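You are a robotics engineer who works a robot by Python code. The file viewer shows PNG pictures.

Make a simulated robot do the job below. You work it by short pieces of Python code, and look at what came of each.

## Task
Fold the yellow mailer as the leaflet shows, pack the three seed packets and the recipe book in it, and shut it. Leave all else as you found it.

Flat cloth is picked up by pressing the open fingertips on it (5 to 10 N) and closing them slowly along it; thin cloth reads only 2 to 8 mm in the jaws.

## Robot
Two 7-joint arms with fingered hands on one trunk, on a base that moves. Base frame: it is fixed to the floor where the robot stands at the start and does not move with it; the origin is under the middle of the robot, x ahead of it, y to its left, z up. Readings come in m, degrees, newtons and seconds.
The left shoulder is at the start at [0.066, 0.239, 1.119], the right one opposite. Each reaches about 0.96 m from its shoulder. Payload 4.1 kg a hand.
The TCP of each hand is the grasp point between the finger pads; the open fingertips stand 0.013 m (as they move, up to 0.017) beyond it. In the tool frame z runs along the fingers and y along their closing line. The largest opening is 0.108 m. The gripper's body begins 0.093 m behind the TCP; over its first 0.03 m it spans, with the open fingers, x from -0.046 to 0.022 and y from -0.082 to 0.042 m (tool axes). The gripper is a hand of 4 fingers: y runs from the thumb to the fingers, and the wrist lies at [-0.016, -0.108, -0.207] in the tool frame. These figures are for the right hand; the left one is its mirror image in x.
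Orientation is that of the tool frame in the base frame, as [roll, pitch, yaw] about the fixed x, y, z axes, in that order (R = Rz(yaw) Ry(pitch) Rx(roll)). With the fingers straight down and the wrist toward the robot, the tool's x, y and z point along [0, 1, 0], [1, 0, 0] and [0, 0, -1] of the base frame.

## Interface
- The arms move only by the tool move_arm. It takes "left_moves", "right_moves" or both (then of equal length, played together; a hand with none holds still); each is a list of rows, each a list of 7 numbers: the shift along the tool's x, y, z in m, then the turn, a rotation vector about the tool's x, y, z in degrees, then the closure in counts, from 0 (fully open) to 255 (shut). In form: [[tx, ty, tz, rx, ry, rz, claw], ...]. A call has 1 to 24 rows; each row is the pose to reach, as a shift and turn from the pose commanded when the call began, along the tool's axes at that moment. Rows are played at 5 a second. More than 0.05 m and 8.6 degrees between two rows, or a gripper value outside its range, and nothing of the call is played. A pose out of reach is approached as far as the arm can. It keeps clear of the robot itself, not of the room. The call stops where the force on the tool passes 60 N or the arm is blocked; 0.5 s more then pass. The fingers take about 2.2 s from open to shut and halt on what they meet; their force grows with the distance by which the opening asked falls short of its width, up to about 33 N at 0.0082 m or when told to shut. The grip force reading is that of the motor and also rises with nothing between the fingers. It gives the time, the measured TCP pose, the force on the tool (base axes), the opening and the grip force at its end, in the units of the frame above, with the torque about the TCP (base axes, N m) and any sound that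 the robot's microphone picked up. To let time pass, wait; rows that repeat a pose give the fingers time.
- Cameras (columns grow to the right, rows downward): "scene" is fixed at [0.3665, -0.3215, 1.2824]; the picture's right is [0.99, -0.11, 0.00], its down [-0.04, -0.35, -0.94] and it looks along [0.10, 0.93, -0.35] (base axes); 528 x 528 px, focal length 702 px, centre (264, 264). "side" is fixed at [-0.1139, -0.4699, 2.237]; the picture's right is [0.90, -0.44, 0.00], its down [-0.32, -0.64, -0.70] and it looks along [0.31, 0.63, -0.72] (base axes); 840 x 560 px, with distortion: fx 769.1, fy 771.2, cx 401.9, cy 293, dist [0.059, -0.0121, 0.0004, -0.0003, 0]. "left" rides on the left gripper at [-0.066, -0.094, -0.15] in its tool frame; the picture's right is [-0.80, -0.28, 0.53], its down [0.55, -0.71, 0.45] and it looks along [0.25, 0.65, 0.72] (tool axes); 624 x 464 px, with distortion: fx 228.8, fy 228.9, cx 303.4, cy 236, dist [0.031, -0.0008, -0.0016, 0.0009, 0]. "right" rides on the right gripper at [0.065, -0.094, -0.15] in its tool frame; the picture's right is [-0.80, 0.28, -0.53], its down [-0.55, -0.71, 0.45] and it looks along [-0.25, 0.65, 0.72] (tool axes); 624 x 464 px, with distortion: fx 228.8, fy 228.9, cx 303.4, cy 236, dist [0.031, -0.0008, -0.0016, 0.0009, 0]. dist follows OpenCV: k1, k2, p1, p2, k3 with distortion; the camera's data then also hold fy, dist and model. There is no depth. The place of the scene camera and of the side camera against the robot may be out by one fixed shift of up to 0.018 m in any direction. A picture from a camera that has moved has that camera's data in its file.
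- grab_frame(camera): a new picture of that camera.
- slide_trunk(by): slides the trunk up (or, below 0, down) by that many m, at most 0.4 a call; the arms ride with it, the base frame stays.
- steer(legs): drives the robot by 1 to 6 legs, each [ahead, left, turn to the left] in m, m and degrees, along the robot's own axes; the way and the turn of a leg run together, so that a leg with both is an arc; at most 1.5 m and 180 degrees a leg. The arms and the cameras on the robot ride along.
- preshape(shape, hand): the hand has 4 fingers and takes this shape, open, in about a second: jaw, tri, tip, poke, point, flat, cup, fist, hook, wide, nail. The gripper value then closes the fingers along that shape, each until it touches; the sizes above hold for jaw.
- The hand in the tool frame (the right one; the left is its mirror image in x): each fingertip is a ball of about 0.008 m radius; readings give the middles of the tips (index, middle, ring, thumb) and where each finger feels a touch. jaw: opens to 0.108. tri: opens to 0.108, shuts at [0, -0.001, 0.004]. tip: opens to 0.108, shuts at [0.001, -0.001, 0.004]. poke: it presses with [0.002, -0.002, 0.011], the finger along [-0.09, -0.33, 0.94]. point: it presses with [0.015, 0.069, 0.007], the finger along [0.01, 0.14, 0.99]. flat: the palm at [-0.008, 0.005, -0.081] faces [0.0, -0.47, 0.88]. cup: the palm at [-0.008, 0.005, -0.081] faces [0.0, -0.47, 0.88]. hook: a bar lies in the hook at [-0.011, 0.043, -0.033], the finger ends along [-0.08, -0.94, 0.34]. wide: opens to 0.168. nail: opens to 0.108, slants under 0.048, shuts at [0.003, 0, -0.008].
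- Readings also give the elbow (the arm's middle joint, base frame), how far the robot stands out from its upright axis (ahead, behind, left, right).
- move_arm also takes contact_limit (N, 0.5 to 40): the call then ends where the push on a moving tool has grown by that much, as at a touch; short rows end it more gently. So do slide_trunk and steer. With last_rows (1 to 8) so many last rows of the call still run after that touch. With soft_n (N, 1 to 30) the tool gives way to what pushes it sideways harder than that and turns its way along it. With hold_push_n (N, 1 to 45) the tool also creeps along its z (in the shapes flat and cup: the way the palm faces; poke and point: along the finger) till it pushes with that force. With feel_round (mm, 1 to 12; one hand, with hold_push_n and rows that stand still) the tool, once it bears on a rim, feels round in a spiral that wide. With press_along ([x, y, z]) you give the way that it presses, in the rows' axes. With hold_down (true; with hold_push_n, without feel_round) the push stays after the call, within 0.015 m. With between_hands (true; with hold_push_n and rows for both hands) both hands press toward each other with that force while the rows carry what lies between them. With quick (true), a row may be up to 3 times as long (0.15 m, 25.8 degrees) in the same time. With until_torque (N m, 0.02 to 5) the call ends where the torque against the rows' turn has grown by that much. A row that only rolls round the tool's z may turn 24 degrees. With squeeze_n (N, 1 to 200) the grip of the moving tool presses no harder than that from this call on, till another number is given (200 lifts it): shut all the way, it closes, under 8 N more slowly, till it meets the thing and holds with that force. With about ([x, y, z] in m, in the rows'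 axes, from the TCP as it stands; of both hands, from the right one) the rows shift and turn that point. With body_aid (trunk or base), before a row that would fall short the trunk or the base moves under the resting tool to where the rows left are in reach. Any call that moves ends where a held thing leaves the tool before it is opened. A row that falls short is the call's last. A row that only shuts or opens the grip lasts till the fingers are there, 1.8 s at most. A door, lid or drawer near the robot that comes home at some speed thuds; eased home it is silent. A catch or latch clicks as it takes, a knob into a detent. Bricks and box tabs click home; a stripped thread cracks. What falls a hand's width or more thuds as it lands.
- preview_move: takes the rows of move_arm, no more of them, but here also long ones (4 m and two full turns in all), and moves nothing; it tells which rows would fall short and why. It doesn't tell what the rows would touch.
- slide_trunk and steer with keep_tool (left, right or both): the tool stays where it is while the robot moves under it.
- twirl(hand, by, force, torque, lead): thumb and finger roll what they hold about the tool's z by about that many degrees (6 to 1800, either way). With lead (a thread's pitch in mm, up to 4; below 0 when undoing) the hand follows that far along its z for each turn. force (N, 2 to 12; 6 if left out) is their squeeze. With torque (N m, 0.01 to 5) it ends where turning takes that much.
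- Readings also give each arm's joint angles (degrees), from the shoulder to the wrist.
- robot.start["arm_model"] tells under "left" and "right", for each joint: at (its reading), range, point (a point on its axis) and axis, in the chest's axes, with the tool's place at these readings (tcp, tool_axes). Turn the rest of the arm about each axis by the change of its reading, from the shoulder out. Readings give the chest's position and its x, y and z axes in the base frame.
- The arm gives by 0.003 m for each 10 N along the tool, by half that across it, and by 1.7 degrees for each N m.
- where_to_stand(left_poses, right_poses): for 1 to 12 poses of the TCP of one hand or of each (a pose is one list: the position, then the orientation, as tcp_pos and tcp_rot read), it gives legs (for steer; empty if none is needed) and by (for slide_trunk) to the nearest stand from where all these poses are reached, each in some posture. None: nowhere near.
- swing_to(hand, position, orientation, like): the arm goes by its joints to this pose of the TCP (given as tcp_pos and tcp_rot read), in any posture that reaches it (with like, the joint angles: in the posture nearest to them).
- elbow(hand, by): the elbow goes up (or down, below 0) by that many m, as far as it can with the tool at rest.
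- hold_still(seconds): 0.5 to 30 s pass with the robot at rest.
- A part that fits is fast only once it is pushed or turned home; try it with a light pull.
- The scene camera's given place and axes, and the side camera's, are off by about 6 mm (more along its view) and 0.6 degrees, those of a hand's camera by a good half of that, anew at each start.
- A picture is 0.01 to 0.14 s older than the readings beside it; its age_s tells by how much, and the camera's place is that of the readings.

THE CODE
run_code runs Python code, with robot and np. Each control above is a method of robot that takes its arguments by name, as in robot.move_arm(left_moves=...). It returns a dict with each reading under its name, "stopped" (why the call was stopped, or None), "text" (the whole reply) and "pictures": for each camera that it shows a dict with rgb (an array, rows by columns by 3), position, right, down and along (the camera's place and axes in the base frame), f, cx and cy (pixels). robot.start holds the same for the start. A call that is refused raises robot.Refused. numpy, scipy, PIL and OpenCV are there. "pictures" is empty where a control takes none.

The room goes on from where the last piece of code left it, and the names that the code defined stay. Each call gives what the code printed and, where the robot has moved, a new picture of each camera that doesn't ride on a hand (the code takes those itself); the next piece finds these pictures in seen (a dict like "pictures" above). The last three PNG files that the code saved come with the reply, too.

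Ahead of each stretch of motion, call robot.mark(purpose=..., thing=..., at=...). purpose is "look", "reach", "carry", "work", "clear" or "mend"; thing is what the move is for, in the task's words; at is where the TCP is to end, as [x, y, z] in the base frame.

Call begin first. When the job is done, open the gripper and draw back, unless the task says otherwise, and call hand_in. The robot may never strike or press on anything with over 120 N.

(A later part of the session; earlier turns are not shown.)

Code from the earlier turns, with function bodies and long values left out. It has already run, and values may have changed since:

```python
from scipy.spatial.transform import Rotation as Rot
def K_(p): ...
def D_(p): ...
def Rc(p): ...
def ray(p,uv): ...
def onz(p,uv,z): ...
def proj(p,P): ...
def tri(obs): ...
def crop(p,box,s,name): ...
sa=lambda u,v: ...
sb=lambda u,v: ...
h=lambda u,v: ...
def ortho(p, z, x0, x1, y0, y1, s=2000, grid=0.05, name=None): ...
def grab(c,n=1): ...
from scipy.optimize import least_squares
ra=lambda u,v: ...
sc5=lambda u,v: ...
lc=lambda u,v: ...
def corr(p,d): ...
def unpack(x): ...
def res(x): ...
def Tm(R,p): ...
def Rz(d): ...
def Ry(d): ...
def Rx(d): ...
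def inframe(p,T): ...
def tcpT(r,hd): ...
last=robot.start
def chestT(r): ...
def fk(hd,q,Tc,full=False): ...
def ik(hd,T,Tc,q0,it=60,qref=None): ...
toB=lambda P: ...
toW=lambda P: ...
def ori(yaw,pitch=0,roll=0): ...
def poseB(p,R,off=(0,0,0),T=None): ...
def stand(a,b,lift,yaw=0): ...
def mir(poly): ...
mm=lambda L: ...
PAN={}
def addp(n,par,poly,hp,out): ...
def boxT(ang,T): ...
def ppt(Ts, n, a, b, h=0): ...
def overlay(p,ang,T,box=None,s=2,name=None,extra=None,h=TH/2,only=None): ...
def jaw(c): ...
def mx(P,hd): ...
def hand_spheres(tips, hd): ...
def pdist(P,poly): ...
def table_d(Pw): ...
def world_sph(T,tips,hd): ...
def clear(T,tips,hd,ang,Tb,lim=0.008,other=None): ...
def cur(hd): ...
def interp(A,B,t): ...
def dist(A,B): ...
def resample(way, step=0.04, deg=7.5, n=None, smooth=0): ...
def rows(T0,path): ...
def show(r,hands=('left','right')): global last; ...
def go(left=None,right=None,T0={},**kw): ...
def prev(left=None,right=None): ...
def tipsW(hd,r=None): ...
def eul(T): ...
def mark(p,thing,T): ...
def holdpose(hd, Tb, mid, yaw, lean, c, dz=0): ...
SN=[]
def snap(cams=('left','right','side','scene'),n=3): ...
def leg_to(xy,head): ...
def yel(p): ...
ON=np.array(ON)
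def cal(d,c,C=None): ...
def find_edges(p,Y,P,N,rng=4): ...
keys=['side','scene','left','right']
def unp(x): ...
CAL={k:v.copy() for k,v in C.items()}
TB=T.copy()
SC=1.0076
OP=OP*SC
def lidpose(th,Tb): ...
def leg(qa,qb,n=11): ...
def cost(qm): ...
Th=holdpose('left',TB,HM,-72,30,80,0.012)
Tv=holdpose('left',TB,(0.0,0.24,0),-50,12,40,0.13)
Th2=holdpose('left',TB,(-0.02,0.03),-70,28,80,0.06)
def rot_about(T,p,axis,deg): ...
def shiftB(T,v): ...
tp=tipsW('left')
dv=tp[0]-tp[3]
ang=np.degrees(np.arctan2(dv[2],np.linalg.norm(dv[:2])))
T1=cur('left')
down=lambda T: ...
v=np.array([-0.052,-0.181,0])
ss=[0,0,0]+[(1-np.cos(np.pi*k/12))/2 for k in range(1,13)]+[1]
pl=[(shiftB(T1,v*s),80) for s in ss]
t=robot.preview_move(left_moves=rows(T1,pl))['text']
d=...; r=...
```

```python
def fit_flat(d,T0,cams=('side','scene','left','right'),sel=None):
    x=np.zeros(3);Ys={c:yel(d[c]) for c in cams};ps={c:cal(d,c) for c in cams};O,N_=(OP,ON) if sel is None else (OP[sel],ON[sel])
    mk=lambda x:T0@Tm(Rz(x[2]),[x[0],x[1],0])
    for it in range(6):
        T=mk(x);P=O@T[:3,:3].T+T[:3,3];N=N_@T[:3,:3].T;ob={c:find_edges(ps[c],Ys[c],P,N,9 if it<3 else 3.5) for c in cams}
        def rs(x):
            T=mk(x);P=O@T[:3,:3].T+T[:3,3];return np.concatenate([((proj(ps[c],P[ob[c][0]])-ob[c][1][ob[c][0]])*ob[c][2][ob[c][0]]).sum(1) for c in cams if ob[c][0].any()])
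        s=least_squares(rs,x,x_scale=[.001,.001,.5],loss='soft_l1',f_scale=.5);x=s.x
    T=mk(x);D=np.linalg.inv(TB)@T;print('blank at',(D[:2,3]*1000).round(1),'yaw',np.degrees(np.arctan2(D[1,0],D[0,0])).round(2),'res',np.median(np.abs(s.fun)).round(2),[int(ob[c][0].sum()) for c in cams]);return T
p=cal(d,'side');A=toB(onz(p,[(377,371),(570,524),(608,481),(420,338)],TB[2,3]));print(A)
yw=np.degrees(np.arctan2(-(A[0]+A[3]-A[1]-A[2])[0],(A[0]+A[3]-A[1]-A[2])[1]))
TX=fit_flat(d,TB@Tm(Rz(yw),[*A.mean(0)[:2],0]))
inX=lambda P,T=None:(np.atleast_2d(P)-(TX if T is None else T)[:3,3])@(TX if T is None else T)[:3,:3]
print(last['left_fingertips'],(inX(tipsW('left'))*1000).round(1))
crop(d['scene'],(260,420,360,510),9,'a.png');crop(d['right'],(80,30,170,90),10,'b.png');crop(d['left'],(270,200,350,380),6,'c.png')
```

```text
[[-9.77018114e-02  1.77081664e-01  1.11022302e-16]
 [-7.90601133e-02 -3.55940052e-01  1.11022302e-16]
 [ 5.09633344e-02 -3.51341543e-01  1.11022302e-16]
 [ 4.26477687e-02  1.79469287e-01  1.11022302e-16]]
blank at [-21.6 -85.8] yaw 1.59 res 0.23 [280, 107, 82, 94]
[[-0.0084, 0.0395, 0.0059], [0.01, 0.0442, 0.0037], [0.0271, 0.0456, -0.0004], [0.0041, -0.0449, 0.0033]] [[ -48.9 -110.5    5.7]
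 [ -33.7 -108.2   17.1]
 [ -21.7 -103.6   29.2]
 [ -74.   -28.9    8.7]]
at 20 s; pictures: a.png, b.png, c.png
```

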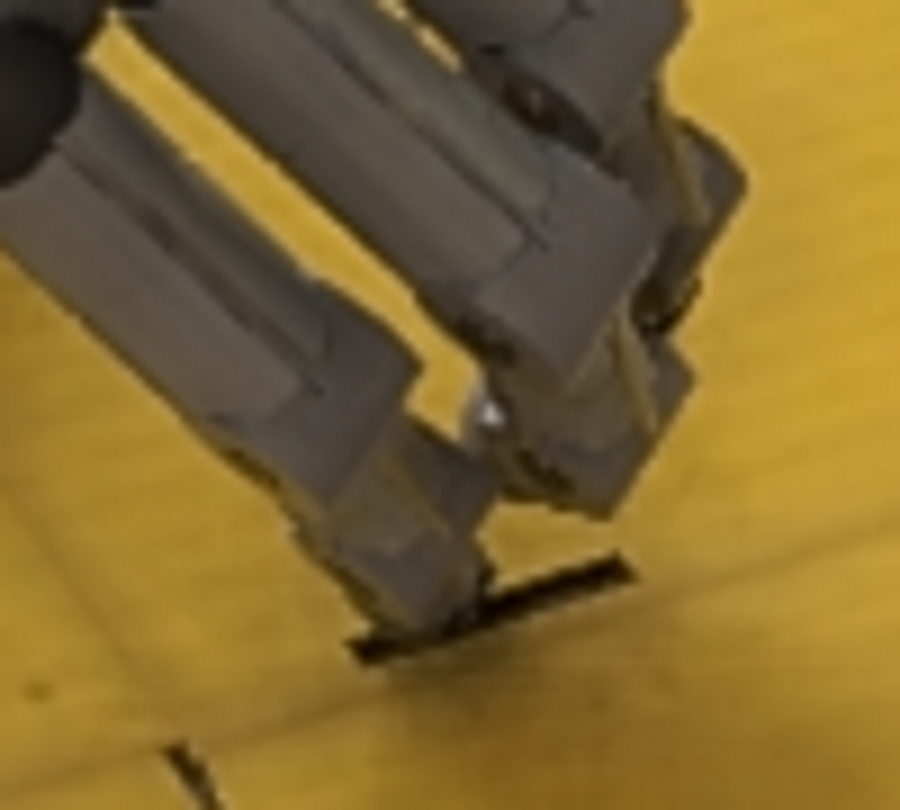

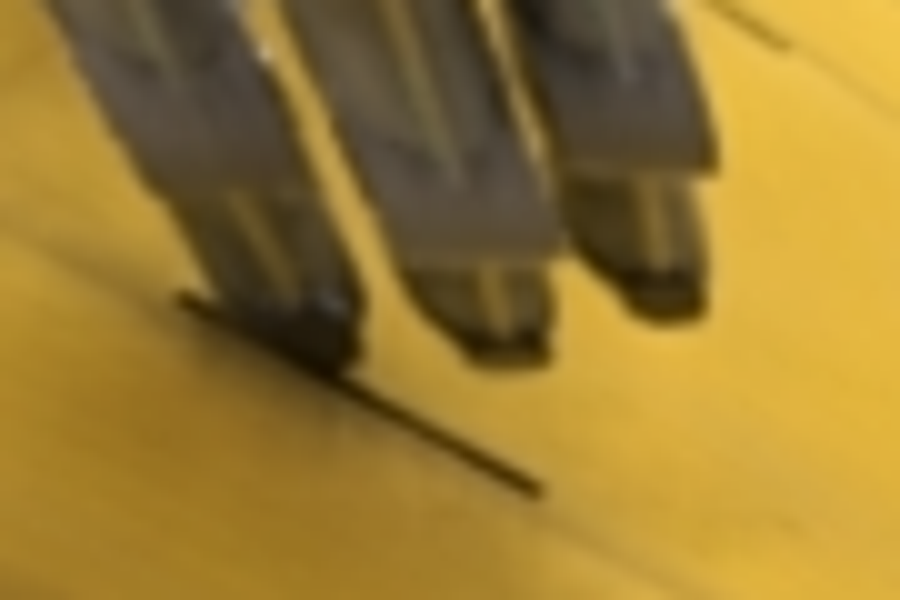

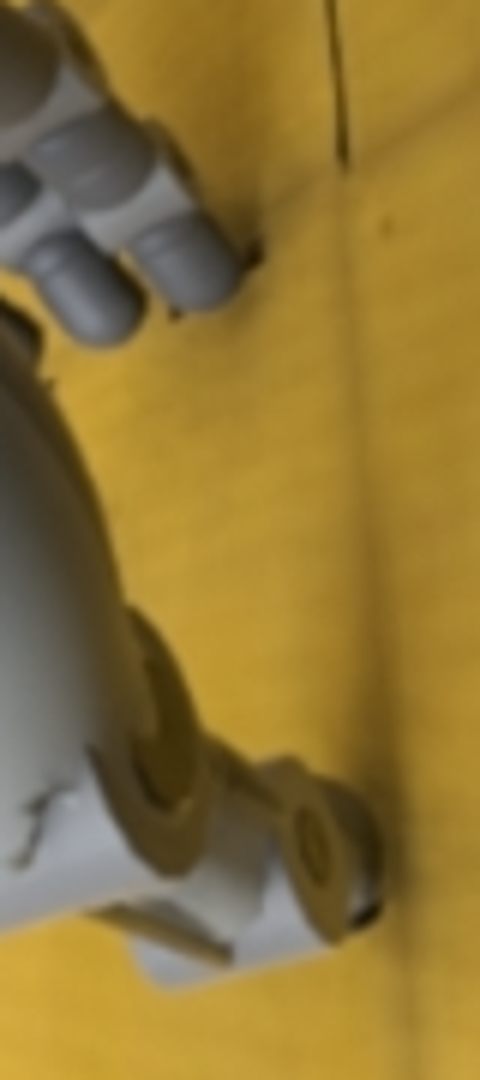

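```python
T1=cur('left');Ta=holdpose('left',TX,(-0.022,0.022),-76,28,80,0.018)
mark('mend','yellow mailer: new hold with the finger pads',Ta)
go(left=resample([(T1,80),(shiftB(T1,[0,0,0.02]),80),(Ta,60)],0.025,7,smooth=1))
r=show(robot.preshape(shape='wide',hand='left'),['left']);print(r['left_fingertips']);WO=mx(r['left_fingertips'],'left')
d=snap(('left','scene','right'));crop(d['scene'],(150,250,400,480),4,'a.png');crop(d['right'],(0,0,250,150),5,'b.png');print((inX(tipsW('left'))*1000).round(1))
```

```text
t 21.5 stopped: None {"left joints allow a turn about the tool's z of": [270.0, -60.0]}
  left B [-42.4 -65.8  30. ] F [0.5 0.3 0.4] M [-0.03 -0.02  0.03] w 0.0828 g 0.1 q [ 20  27 -51 123  10 -66  -6] elb [-0.36  0.28  0.1 ] {}
  right B [ 115.8 -471.2   26.7] F [ 0.4 -0.5  0.3] M [0.02 0.02 0.  ] w 0.1038 g 0.1 q [ 35  44 -14  68  93 -73 -65] elb [-0.28 -0.58  0.22] {}
t 22.4 stopped: None {}
  left B [-42.5 -66.   30.1] F [-0.4 -0.7 -0.2] M [0.04 0.01 0.02] w 0.1644 g 0.0 q [ 20  27 -51 123  10 -66  -6] elb [-0.36  0.28  0.1 ] {}
[[-0.0085, 0.091, -0.0193], [0.0094, 0.0893, -0.0181], [0.027, 0.0878, -0.0201], [0.0094, -0.0885, -0.0152]]
[[ -3.5 -68.9  51.8]
 [ 10.9 -60.7  58.9]
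 [ 23.7 -53.2  68.6]
 [-51.6 104.6  39.6]]
at 22 s; pictures: scene, side, a.png, b.png
```

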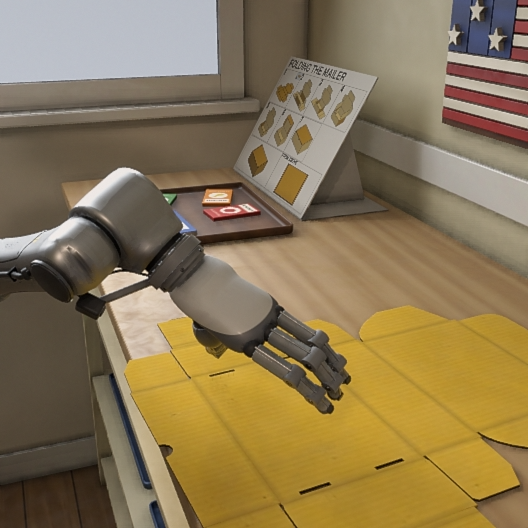

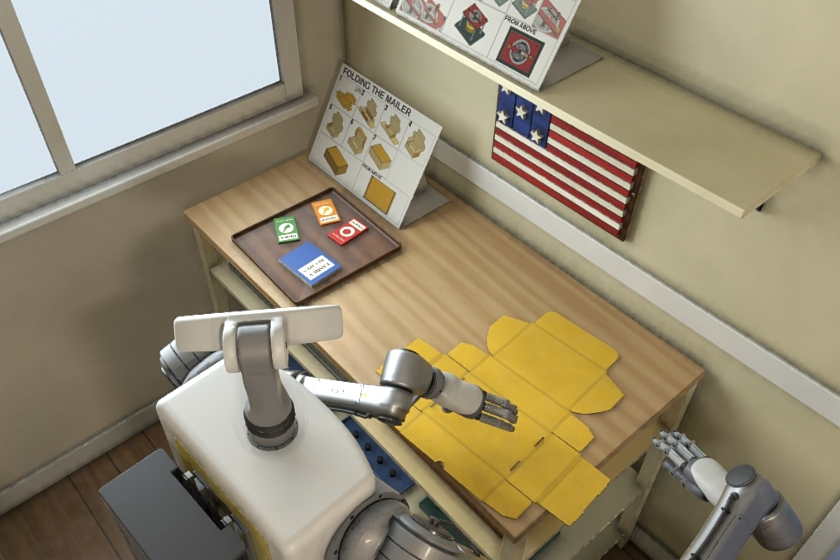

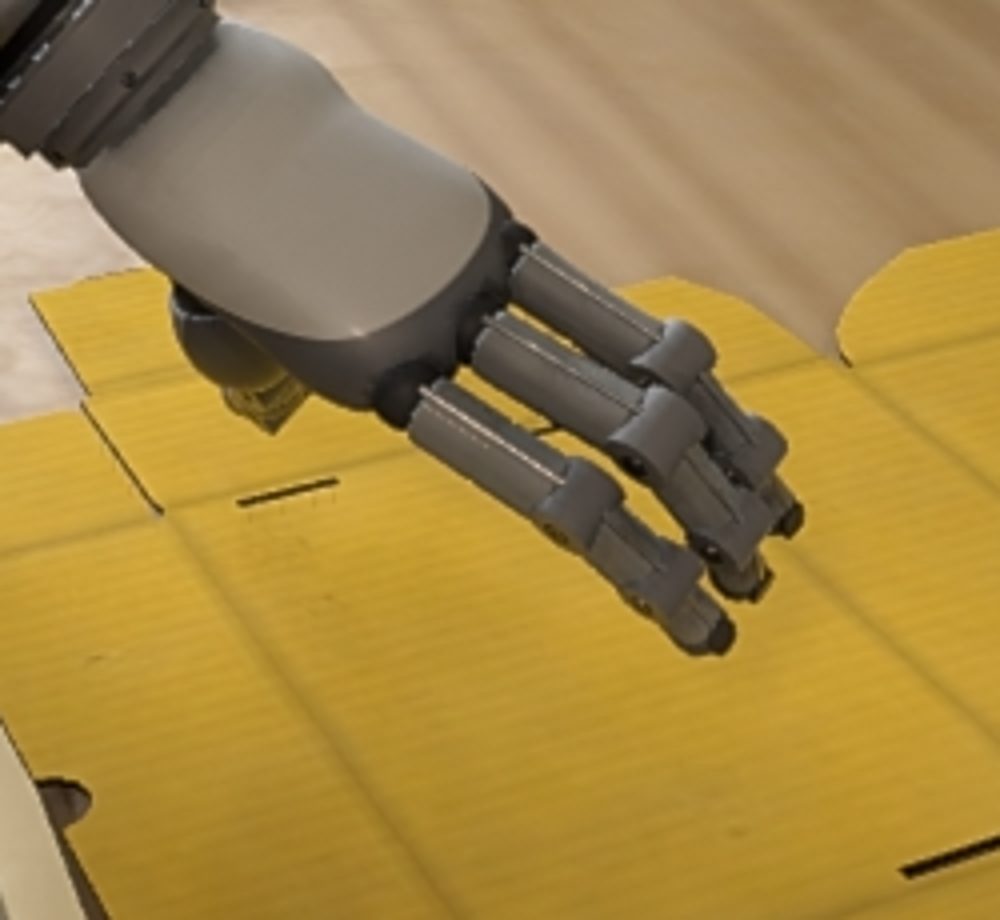

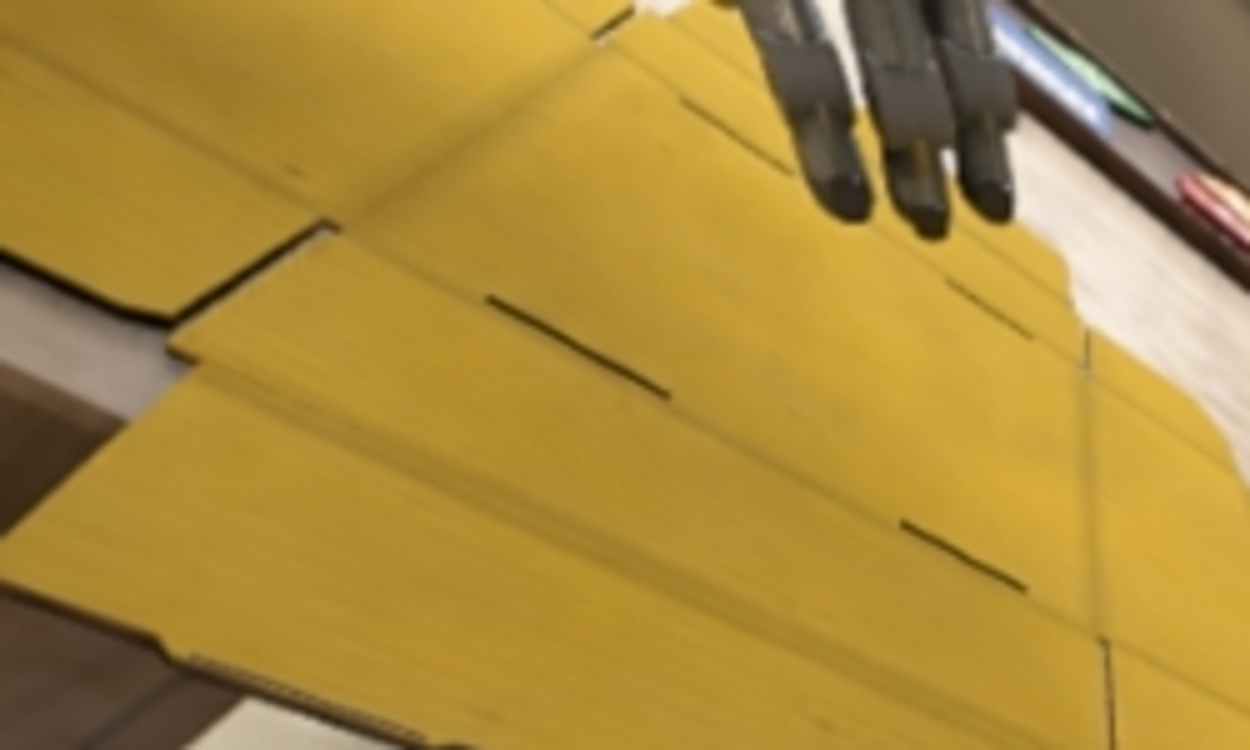

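```python
TX=fit_flat(dict(snap(('side','scene','left','right'))),TX)
def holdpose2(hd,Tb,mid,yaw,lean,tips,dz=0):
    tp=mx(tips,hd);i,t=tp[0],tp[3];y=(i-t)/np.linalg.norm(i-t);z=np.array([0,0,1.]);z=z-y*(y@z);z/=np.linalg.norm(z);Q=np.array([np.cross(y,z),y,z]).T
    R=ori(yaw,0,lean if hd=='left' else -lean)@Q.T
    return poseB((mid[0],mid[1],0.008+dz),R,(i+t)/2,Tb)
Th=holdpose2('left',TX,(-0.026,0.008),-80,28,WO,0.004)
print((inX(mx(WO,'left')@Th[:3,:3].T+Th[:3,3])*1000).round())
for bk in(110,120,130):print(bk,clear(Th,WO,'left',{'back':bk,'lid':8},TX,0.02))
mark('reach','yellow mailer: hold its base',Th)
pl=resample([(cur('left'),0),(Th,0)],0.012,4);pl+=[(Th,0)]
go(left=pl);print((inX(tipsW('left'))*1000).round(1))
T1=cur('left');r=go(left=[(T1,0)]*6,hold_push_n=7,press_along=down(T1));print((inX(tipsW('left'))*1000).round(1),last['left_fingertips'])
```

```text
blank at [-21.1 -86.4] yaw 1.56 res 0.26 [260, 99, 113, 96]
[[-10. -81.  12.]
 [  5. -75.  19.]
 [ 19. -69.  29.]
 [-42.  97.  12.]]
110 {'base': 'idx2:4', 'outL': 'th2:16', 'table': 'idx2:6'}
120 {'base': 'idx2:4', 'lid': 'wrist:10', 'tuck': 'wrist:2', 'outL': 'th2:16', 'wL': 'wrist:18', 'table': 'idx2:6'}
130 {'base': 'idx2:4', 'back': 'rng2:12', 'lid': 'wrist:-20', 'tuck': 'wrist:-46', 'outL': 'th2:16', 'wL': 'wrist:-6', 'table': 'idx2:6'}
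t 23.5 stopped: None {"left joints allow a turn about the tool's z of": [260.0, -60.0]}
  left B [-41.  -76.2  -5. ] F [0.3 0.1 0.4] M [-0.02  0.01  0.02] w 0.1674 g 0.1 q [ 22  27 -55 118  12 -62 -10] elb [-0.35  0.28  0.1 ] {}
  right B [ 115.9 -471.1   26.7] F [ 0.1  0.8 -0.1] M [0.03 0.02 0.03] w 0.1038 g 0.1 q [ 34  44 -14  68  93 -73 -65] elb [-0.28 -0.58  0.22] {}
[[-10.8 -81.   10.5]
 [  5.9 -77.1  18.6]
 [ 18.7 -72.5  30.8]
 [-42.6  98.3  12. ]]
t 24.8 stopped: None {'left_mean force': [-0.33, 0.51, 3.81], 'right_mean force': [0.04, 0.14, 0.07], "left joints allow a turn about the tool's z of": [260.0, -60.0]}
  left B [-40.8 -73.6  -9.8] F [1.1 1.5 8.1] M [-0.04  0.07 -0.1 ] w 0.1681 g 0.0 q [ 22  27 -55 117  12 -62 -11] elb [-0.35  0.28  0.11] {'left_touch': [[-0.0113, 0.0954, -0.0151], None, None, [0.0068, -0.0914, -0.011]]}
  right B [ 115.6 -470.9   26.9] F [-0.4 -1.1  0.1] M [-0.   -0.01  0.  ] w 0.1038 g 0.0 q [ 35  44 -14  68  93 -73 -65] elb [-0.28 -0.58  0.22] {}
[[-10.4 -79.1   6.4]
 [  6.  -74.4  14.1]
 [ 18.8 -69.8  26.3]
 [-42.6 101.2   7.3]] [[-0.0083, 0.0919, -0.0196], [0.0104, 0.092, -0.0184], [0.0281, 0.0914, -0.0229], [0.0105, -0.0903, -0.0168]]
at 25 s; pictures: scene, side
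```

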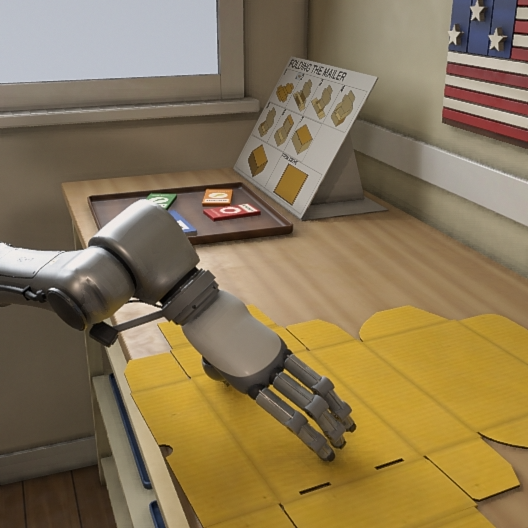

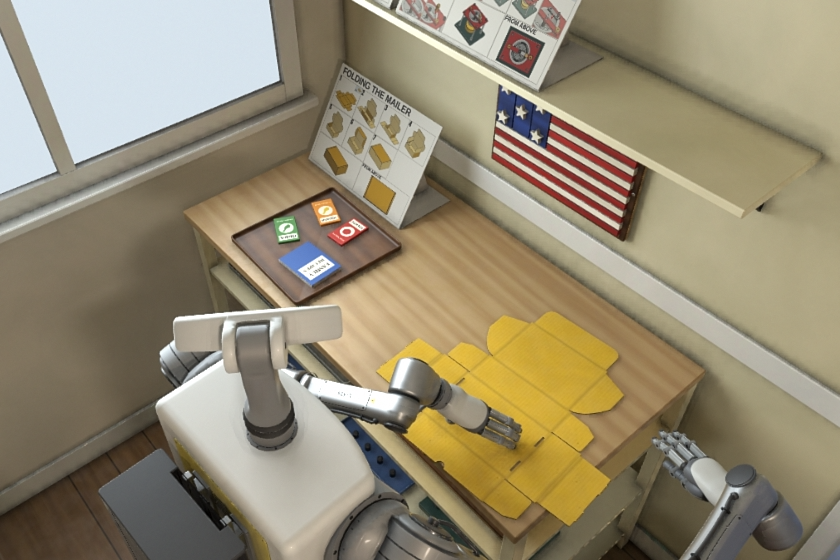

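```python
def bpose(a,b,yaw): return TB@Tm(Rz(yaw),[a,b,0])
TB2=bpose(-0.054,-0.180,-0.5);T1=cur('left');T2=TB2@np.linalg.inv(TX)@T1
ss=[(1-np.cos(np.pi*k/9))/2 for k in range(1,10)]+[1]
pl=[(interp(T1,T2,s),0) for s in ss]
t=robot.preview_move(left_moves=rows(T1,pl))['text'];print(t)
if t.startswith('every'):
    mark('work','yellow mailer: slide its flaps over the bench edge',T2)
    r=go(left=pl,hold_push_n=9,press_along=down(T1),hold_down=True)
    d=snap();TX=fit_flat(d,TB2);print((inX(tipsW('left'))*1000).round(1));overlay(cal(d,'left'),{},TX,None,2,'a.png');overlay(cal(d,'right'),{},TX,None,2,'b.png')
```

```text
every row is in reach
left fingertips at the last pose, as now bent (base frame): [[0.483, 0.118, 0.846], [0.497, 0.127, 0.853], [0.509, 0.135, 0.865], [0.401, 0.282, 0.847]]
t 27.2 stopped: None {'left_still pressing with': 9, "left joints allow a turn about the tool's z of": [260.0, -50.0]}
  left B [ -74.8 -166.    -8.8] F [2.2 4.9 9.2] M [-0.18  0.08  0.07] w 0.1675 g 0.0 q [ 23  16 -60 113   5 -66  -8] elb [-0.35  0.21  0.09] {'left_touch': [[-0.0115, 0.0918, -0.0138], None, None, [0.0072, -0.0913, -0.0102]]}
  right B [ 115.6 -470.8   27. ] F [-0.6 -0.  -0.7] M [0.02 0.   0.02] w 0.1038 g 0.1 q [ 35  44 -14  68  93 -73 -65] elb [-0.28 -0.58  0.22] {}
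blank at [ -42.8 -148.2] yaw 2.55 res 0.2 [272, 64, 74, 66]
[[ -28.9 -107.1    6.2]
 [ -12.2 -105.2   15.6]
 [   0.6 -102.4   27.3]
 [ -51.3   72.7    7.8]]
at 27 s; pictures: scene, side, a.png, b.png
```

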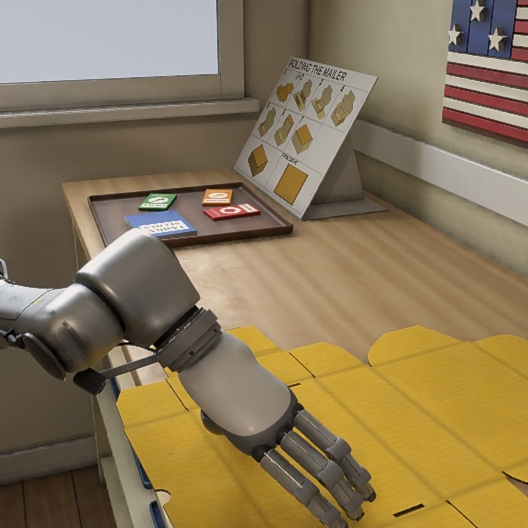

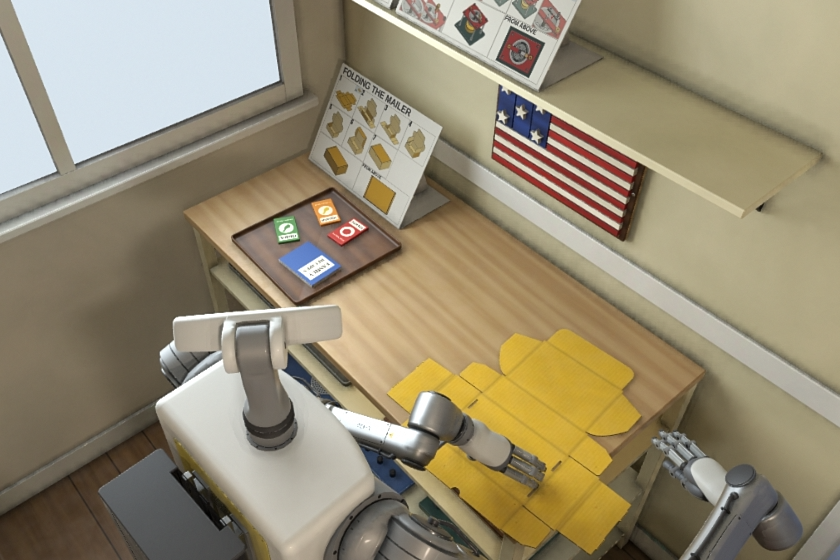

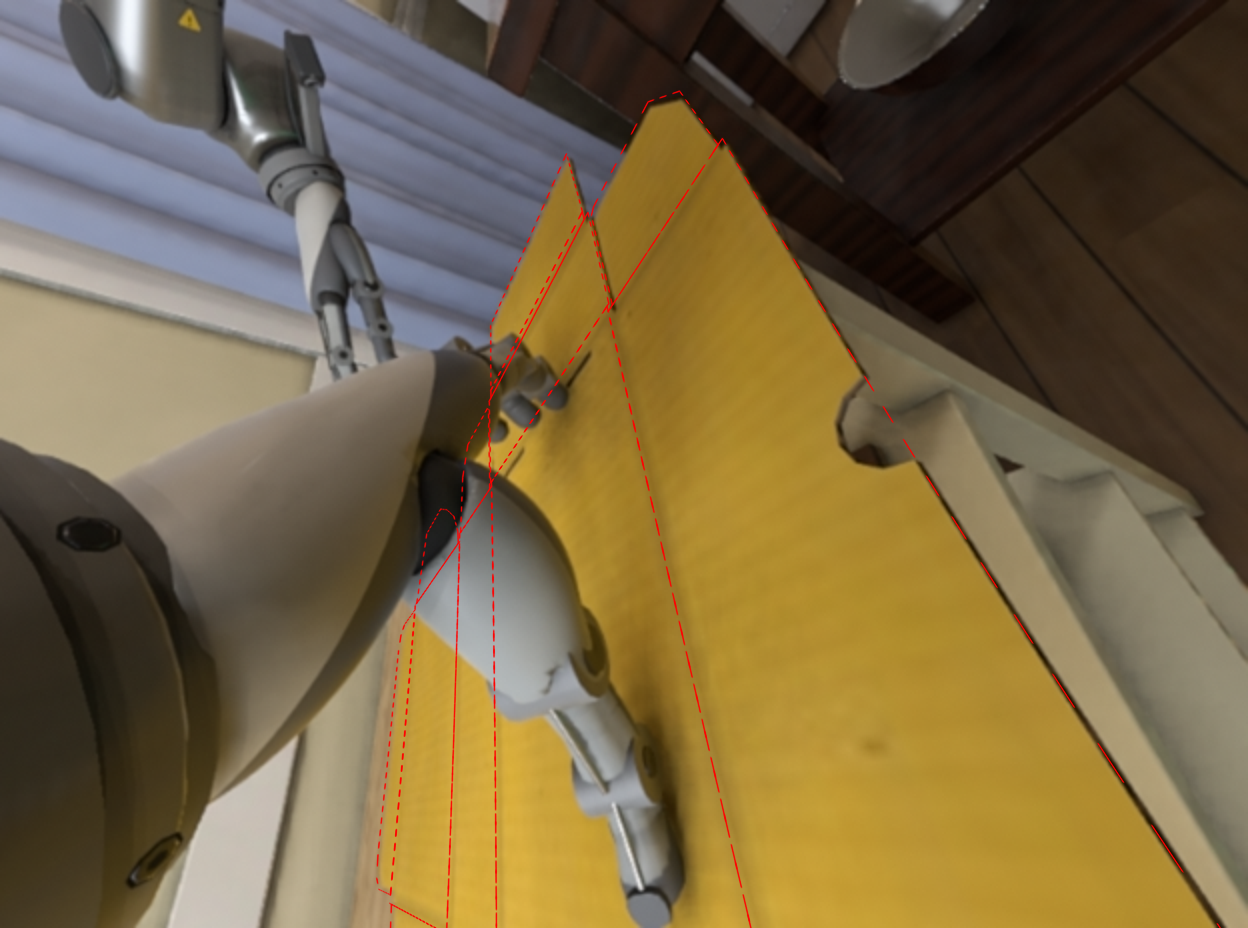

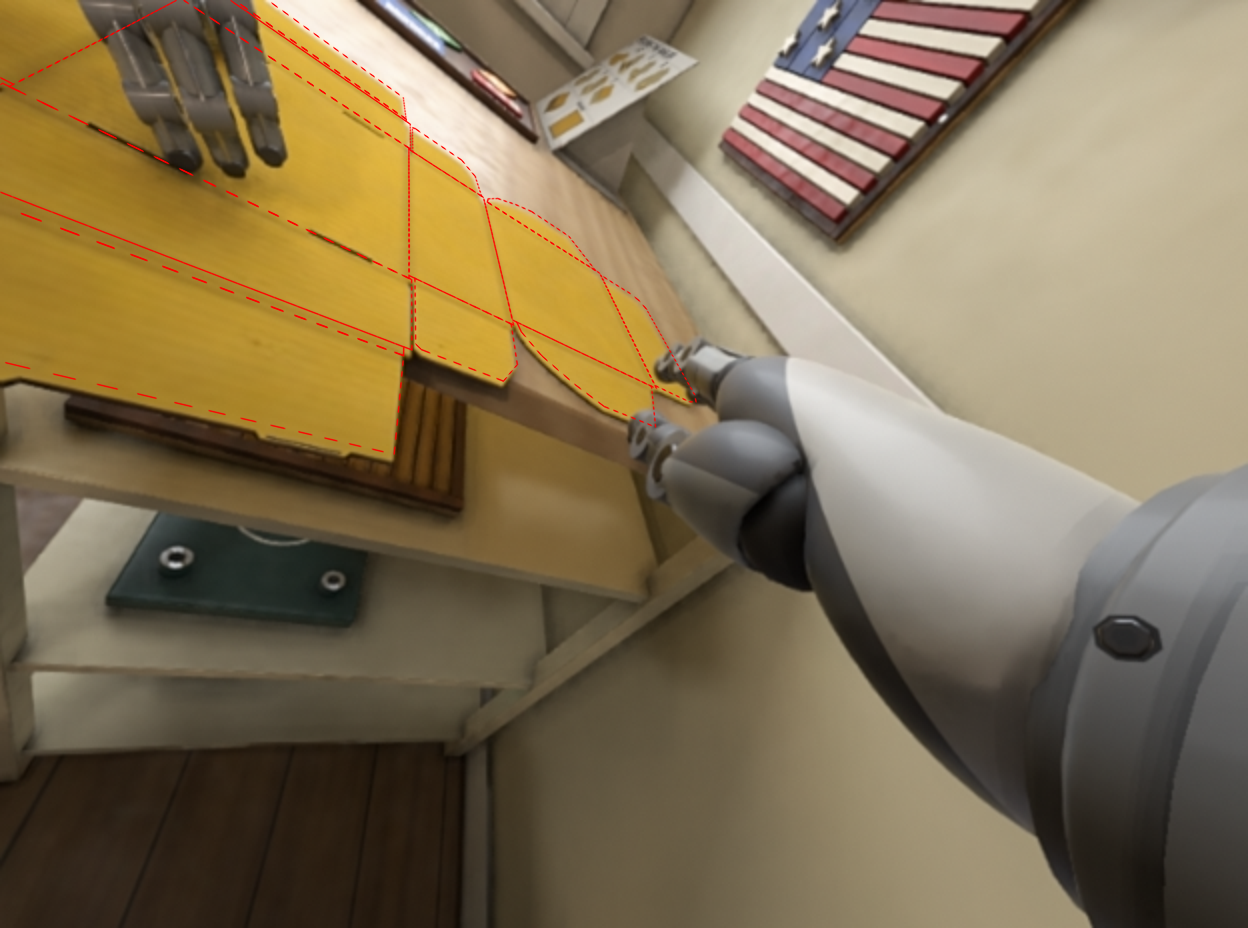

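```python
T1=cur('left');v=np.array([0.0,-0.038,0])
pl=[(shiftB(T1,v*k/12),0) for k in range(1,13)];pl+=[pl[-1]]
mark('work','yellow mailer: slide its wing over the bench edge',pl[-1][0])
r=go(left=pl,hold_push_n=11,press_along=down(T1),hold_down=True)
d=snap();TX=fit_flat(d,shiftB(TX,v*.85));print((inX(tipsW('left'))*1000).round(1),toB(tipsW('left')).round(3));overlay(cal(d,'right'),{},TX,(0,0,420,280),3,'b.png')
ortho(inframe(cal(d,'side'),TB),-0.002,-0.25,0.5,-0.5,0.15,1500,0.05,name='a.png');
```

```text
t 30.0 stopped: None {'left_still pressing with': 11, "left joints allow a turn about the tool's z of": [240.0, -50.0]}
  left B [ -74.1 -204.8  -10.9] F [ 0.7  4.8 13.1] M [0.03 0.09 0.05] w 0.1682 g 0.1 q [ 24  11 -62 109   3 -67  -7] elb [-0.33  0.17  0.08] {'left_touch': [[-0.0115, 0.0936, -0.0142], None, None, [0.0082, -0.0911, -0.0109]]}
  right B [ 115.4 -470.6   27.4] F [ 0.4 -0.   0.2] M [-0.01 -0.03  0.01] w 0.1038 g 0.0 q [ 35  44 -14  68  93 -73 -65] elb [-0.28 -0.58  0.22] {}
blank at [ -41.7 -186.5] yaw 2.56 res 0.27 [251, 70, 76, 64]
[[-2.930e+01 -1.091e+02  5.600e+00]
 [-1.260e+01 -1.058e+02  1.300e+01]
 [ 1.000e-01 -1.031e+02  2.470e+01]
 [-5.170e+01  7.210e+01  6.200e+00]] [[-0.066 -0.297  0.006]
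 [-0.05  -0.293  0.013]
 [-0.037 -0.289  0.025]
 [-0.097 -0.117  0.006]]
at 30 s; pictures: scene, side, b.png, a.png
```

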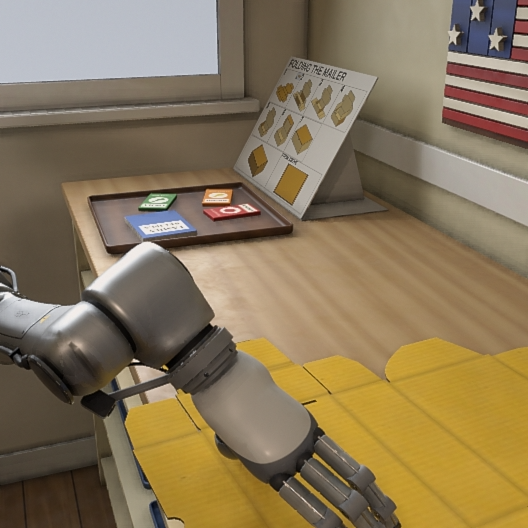

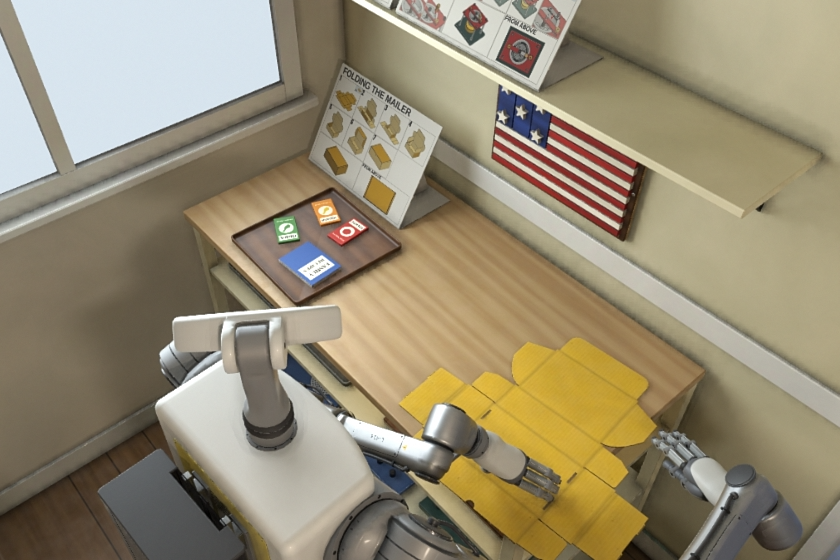

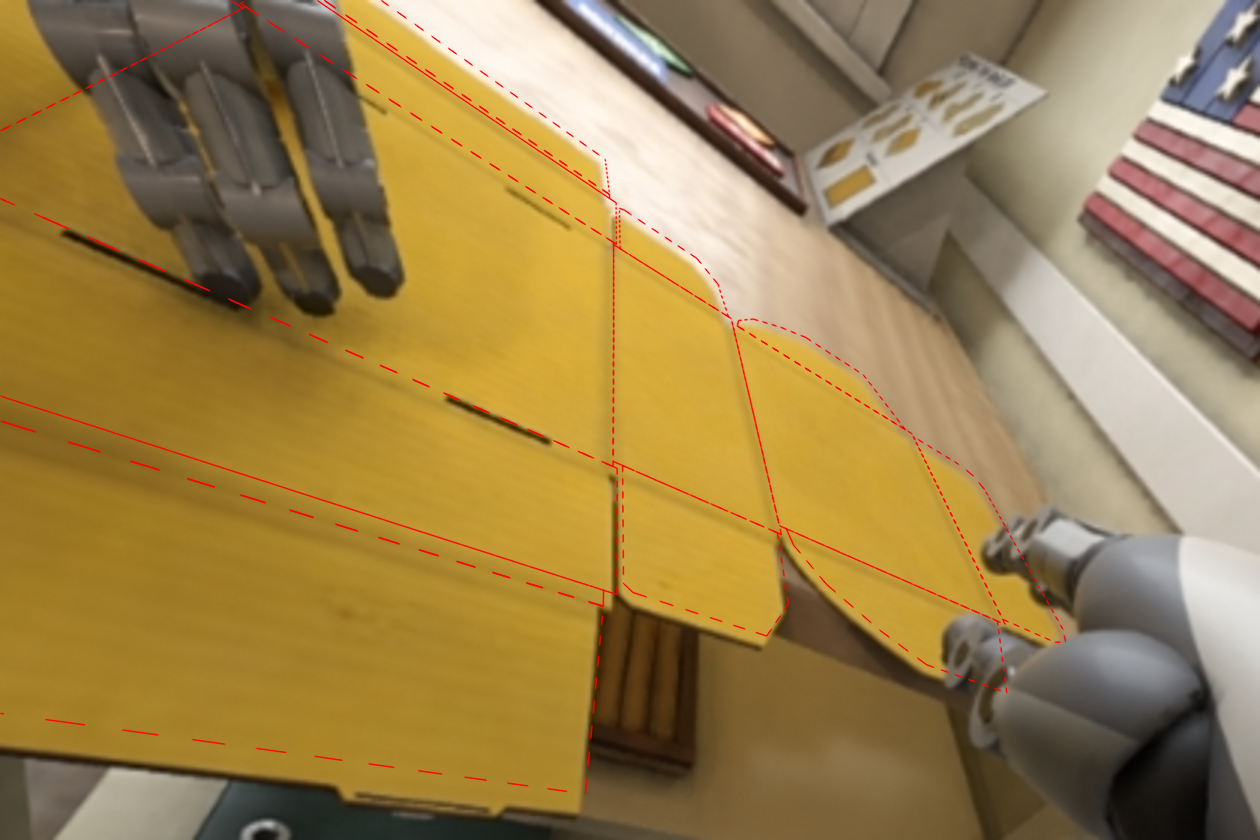

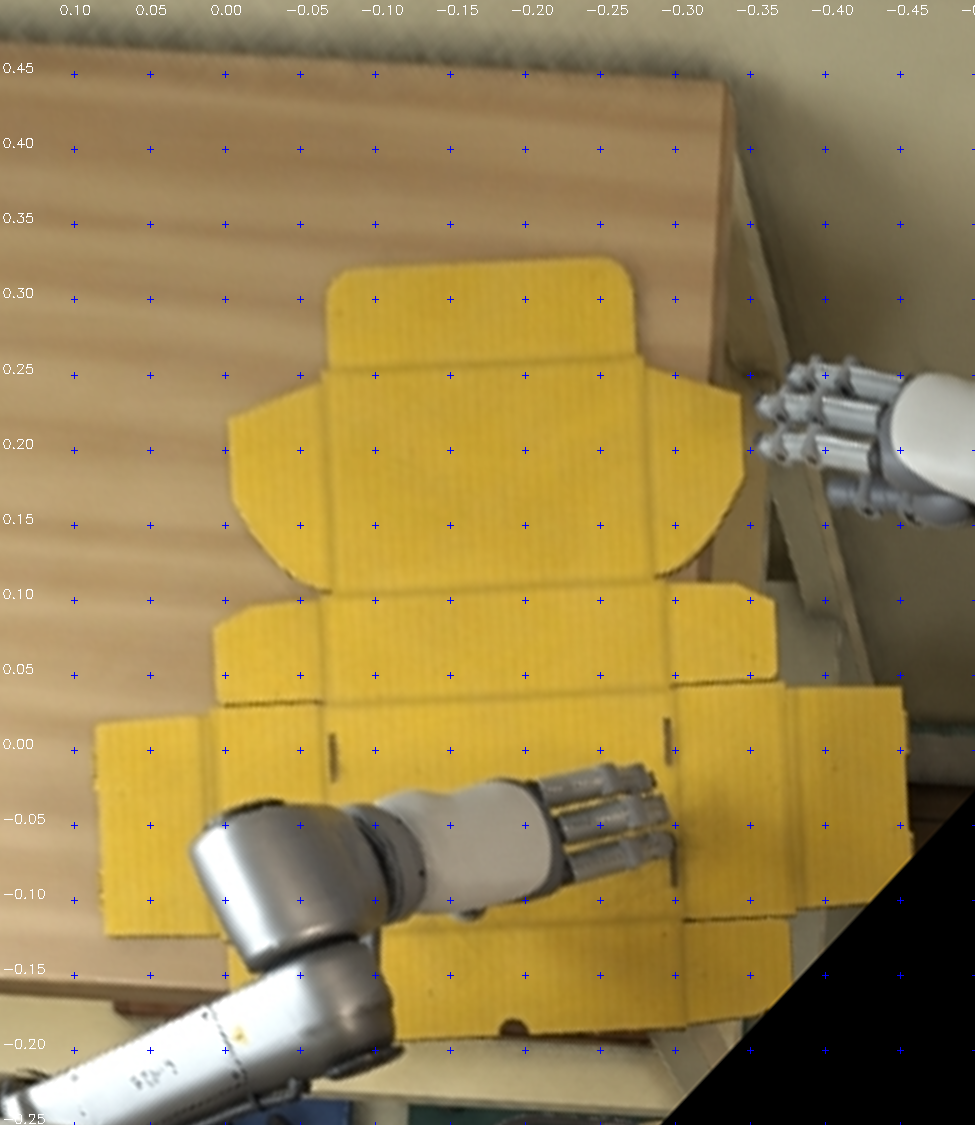

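```python
np.set_printoptions(suppress=True,linewidth=200)
print([(i,s['r']['t'],[k for k in s if k!='r']) for i,s in enumerate(SN)])
grp={i:(0 if s['r']['t']<16 else 1 if s['r']['t']<21 else 2 if s['r']['t']<26 else 3 if s['r']['t']<28 else 4) for i,s in enumerate(SN)}
views=[(i,c) for i,s in enumerate(SN) for c in keys if c in s and not(c=='scene' and i<2) and i!=7]
Ys={v:yel(SN[v[0]][v[1]]) for v in views}
g0=[(0,0,0),(-.0216,-.0858,1.59),(-.0211,-.0864,1.56),(-.0428,-.1482,2.55),(-.0417,-.1865,2.56)]
TB0=TB.copy()
def unp(x):
    C={k:x[6*i:6*i+6] for i,k in enumerate(keys)};Ts=[TB0@Tm(Rz(g[2]),[g[0],g[1],x[24]]) for g in x[26:].reshape(-1,3)];return C,Ts,x[25]
x=np.r_[np.concatenate([CAL[k] for k in keys]),0,1,np.ravel(g0)]
for it in range(3):
    C,Ts,sc=unp(x);ob={}
    for v in views:
        T=Ts[grp[v[0]]];P=(OP*sc)@T[:3,:3].T+T[:3,3];ok,e,nv=find_edges(cal(SN[v[0]],v[1],C),Ys[v],P,ON@T[:3,:3].T,6 if it==0 else 4);ob[v]=(ok&(toB(P)[:,1]>-0.36),e,nv)
    def rs(x,sep=False):
        C,Ts,sc=unp(x);r=[]
        for v in views:
            T=Ts[grp[v[0]]];ok,e,nv=ob[v]
            r.append(((proj(cal(SN[v[0]],v[1],C),(OP[ok]*sc)@T[:3,:3].T+T[:3,3])-e[ok])*nv[ok]).sum(1) if ok.any() else np.zeros(1))
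        if sep:return r
        for k in keys:
            r.append(C[k][:3]/(0.012 if k[0]=='s' else .002));r.append(C[k][3:]/np.radians(.45 if k[0]=='s' else .3))
        r.append([(x[24]+0.0008)/0.0005]);return np.concatenate(r)
    s2=least_squares(rs,x,x_scale='jac',loss='soft_l1');x=s2.x
print(x[:24].reshape(4,6).round(4),x[24:26].round(4),x[26:].reshape(-1,3).round(4))
print([(v,len(r),np.median(np.abs(r)).round(2).item(),np.median(r).round(2).item()) for v,r in zip(views,rs(x,True))])
C,Ts,sc=unp(x);overlay(cal(d,'right',C),{},Ts[4],(0,0,420,280),3,'b.png');
```

```text
[(0, 0.0, ['left', 'right', 'side', 'scene']), (1, 2.3, ['left', 'right', 'side', 'scene']), (2, 4.3, ['left', 'right', 'side', 'scene']), (3, 5.2, ['scene', 'right']), (4, 11.3, ['side', 'scene', 'right']), (5, 14.9, ['left']), (6, 19.9, ['left', 'right', 'side', 'scene']), (7, 22.4, ['left', 'scene', 'right']), (8, 22.4, ['side', 'scene', 'left', 'right']), (9, 27.2, ['left', 'right', 'side', 'scene']), (10, 30.0, ['left', 'right', 'side', 'scene'])]
[[ 0.011   0.0114 -0.0036  0.0034 -0.0004 -0.0045]
 [ 0.0068  0.0192 -0.0006  0.0193 -0.0009 -0.0018]
 [-0.0007 -0.001   0.0023 -0.0006 -0.0085  0.0002]
 [ 0.0003 -0.0014  0.0026 -0.0012 -0.0044 -0.0054]] [-0.0031  1.0027] [[ 0.0021 -0.0019 -0.0626]
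 [-0.0195 -0.0882  1.6396]
 [-0.0188 -0.0885  1.5268]
 [-0.0406 -0.1503  2.4695]
 [-0.0394 -0.189   2.5762]]
[((0, 'side'), 209, 0.17, 0.11), ((0, 'left'), 146, 0.28, -0.07), ((0, 'right'), 132, 0.22, 0.06), ((1, 'side'), 200, 0.15, 0.01), ((1, 'left'), 218, 0.31, 0.15), ((1, 'right'), 144, 0.17, 0.06), ((2, 'side'), 141, 0.14, -0.04), ((2, 'scene'), 136, 0.15, -0.01), ((2, 'left'), 199, 0.19, 0.1), ((2, 'right'), 255, 0.29, -0.1), ((3, 'scene'), 136, 0.14, -0.01), ((3, 'right'), 298, 0.2, -0.13), ((4, 'side'), 298, 0.17, 0.07), ((4, 'scene'), 135, 0.14, 0.0), ((4, 'right'), 98, 0.36, 0.18), ((5, 'left'), 157, 0.39, -0.29), ((6, 'side'), 279, 0.15, -0.01), ((6, 'scene'), 107, 0.22, 0.04), ((6, 'left'), 98, 0.29, -0.24), ((6, 'right'), 114, 0.21, -0.06), ((8, 'side'), 257, 0.23, 0.07), ((8, 'scene'), 98, 0.23, 0.06), ((8, 'left'), 124, 0.23, 0.22), ((8, 'right'), 118, 0.23, -0.11), ((9, 'side'), 237, 0.2, 0.05), ((9, 'scene'), 65, 0.12, 0.02), ((9, 'left'), 85, 0.32, 0.32), ((9, 'right'), 91, 0.26, 0.01), ((10, 'side'), 209, 0.3, 0.1), ((10, 'scene'), 64, 0.15, 0.02), ((10, 'left'), 80, 0.17, 0.03), ((10, 'right'), 60, 0.32, 0.32)]
at 30 s; pictures: b.png
```

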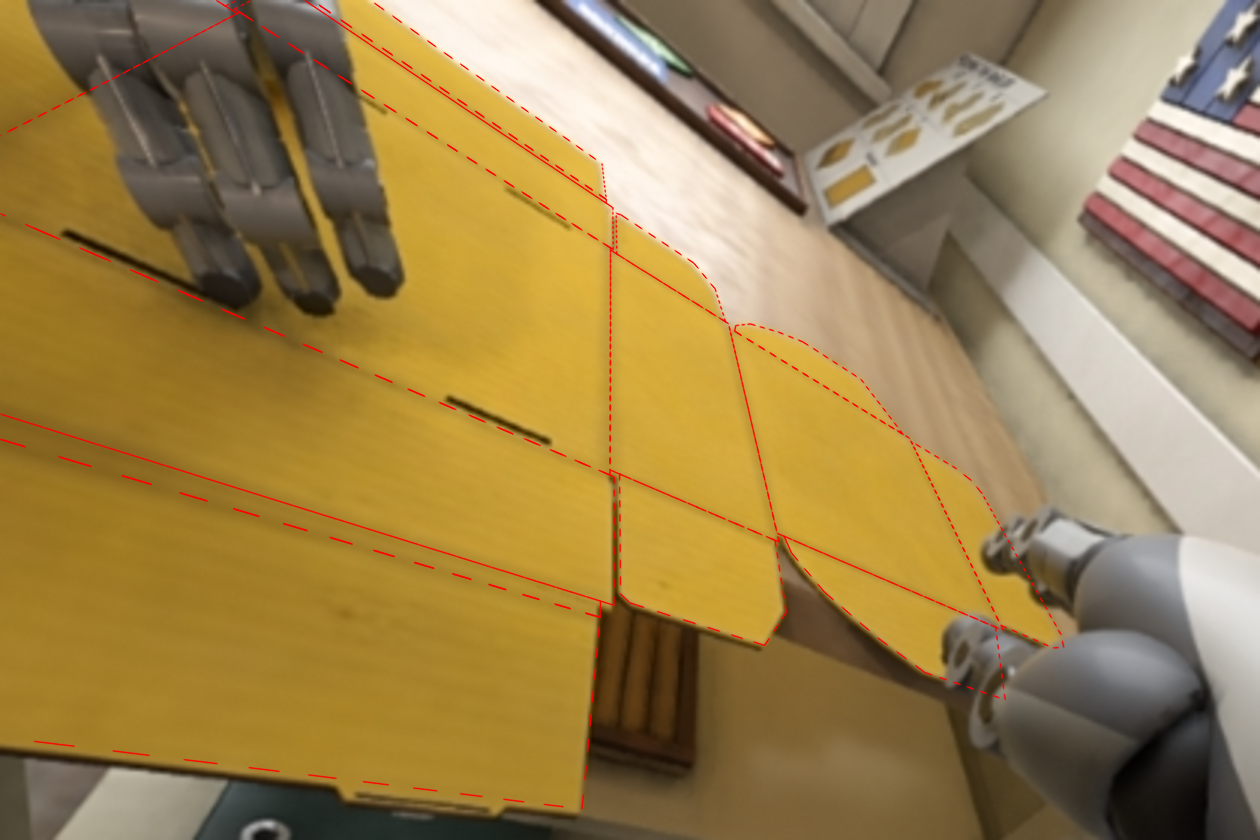

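```python
hv=[v for v in views if v[1] in('left','right')];nb=len(x)
from scipy.sparse import lil_matrix
def rs2(y):
    C,Ts,sc=unp(y[:nb]);r=[]
    for v in views:
        T=Ts[grp[v[0]]];ok,e,nv=ob[v];p=cal(SN[v[0]],v[1],C)
        if v in hv: j=hv.index(v);p=corr(p,y[nb+6*j:nb+6*j+6])
        r.append(((proj(p,(OP[ok]*sc)@T[:3,:3].T+T[:3,3])-e[ok])*nv[ok]).sum(1)[::2]/1.2)
    for k in keys:
        r.append(C[k][:3]/(0.012 if k[0]=='s' else .002));r.append(C[k][3:]/np.radians(.45 if k[0]=='s' else .3))
    r.append((y[nb:].reshape(-1,6)/np.r_[[.0008]*3,[np.radians(.12)]*3]).ravel())
    r.append([(y[24]+0.0003)/0.0003]);return np.concatenate(r)
s3=least_squares(rs2,np.r_[x,np.zeros(6*len(hv))],x_scale='jac',loss='soft_l1',max_nfev=12);y=s3.x
print(y[:24].reshape(4,6).round(4),y[24:26].round(4),y[26:nb].reshape(-1,3).round(4));print((y[nb:].reshape(-1,6)*1000).round(1))
C,Ts,sc=unp(y[:nb]);CAL={k:v.copy() for k,v in C.items()};TX=Ts[4]
for n in list(PAN): par,poly,hp,o=PAN[n];PAN[n]=(par,poly*sc,hp*sc,o)
OP=OP*sc;SC*=sc;print(SC)
overlay(cal(d,'right'),{},TX,(0,0,420,280),3,'b.png',extra=tipsW('left'));
p=cal(SN[4],'side');print(toB(onz(p,[(514,540),(704,371),(184,209)],TB[2,3]-0.002)).round(4))
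p=cal(SN[0],'right');print(toB(onz(p,[h(570,267),h(430,927),h(515,545)],TB[2,3]-0.002)).round(4))
```

```text
[[ 0.0114  0.0105 -0.0071  0.0028  0.0004 -0.0041]
 [ 0.0067  0.0164 -0.0024  0.0195 -0.     -0.0013]
 [-0.0024 -0.0008 -0.0002 -0.0013 -0.0082  0.0017]
 [ 0.0016 -0.0032  0.0004 -0.001  -0.0042 -0.0036]] [-0.0004  1.0036] [[ 0.0017 -0.0015  0.0012]
 [-0.02   -0.0878  1.6528]
 [-0.0199 -0.0884  1.6518]
 [-0.0412 -0.1501  2.5335]
 [-0.0407 -0.1888  2.5937]]
[[ 0.5  0.   0.3 -0.6 -0.3  0.1]
 [-0.1 -0.   0.4 -0.1 -0.  -0.4]
 [ 0.2 -0.1  0.1  0.   0.2  1.5]
 [ 0.3  0.2 -0.3 -0.   0.6 -0.8]
 [ 0.   0.2 -0.   0.7 -0.2 -0.2]
 [-0.3 -0.1 -0.2  0.5  1.3 -0.1]
 [-0.2 -0.   0.2  0.8  0.6 -0.1]
 [ 0.3 -0.3  0.  -0.7 -0.8 -0.1]
 [-0.6  0.3  0.5  0.4 -1.2 -0.5]
 [-0.6  0.1  0.4  0.1 -0.5  0.1]
 [-0.1 -0.1  0.2 -0.1 -0.1  0.1]
 [-0.  -0.3 -0.6 -0.2  0.5  0.4]
 [ 0.1 -0.   0.   0.  -0.3  0.3]
 [-0.1 -0.  -0.4  0.1  0.7 -1.1]
 [ 0.1  0.2 -0.1  0.1 -0.8  0.6]
 [ 0.3 -0.5 -0.4 -0.6  0.1  0.1]
 [ 0.2 -0.1 -0.1 -0.6 -1.  -0. ]]
1.0112348438352508
[[-0.1808 -0.3056 -0.002 ]
 [ 0.4431 -0.3367 -0.002 ]
 [-0.0975  0.9776 -0.002 ]]
[[ 0.4428 -0.3366 -0.002 ]
 [-0.134  -0.3054 -0.002 ]
 [ 0.0724 -0.3188 -0.002 ]]
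at 30 s; pictures: b.png
```

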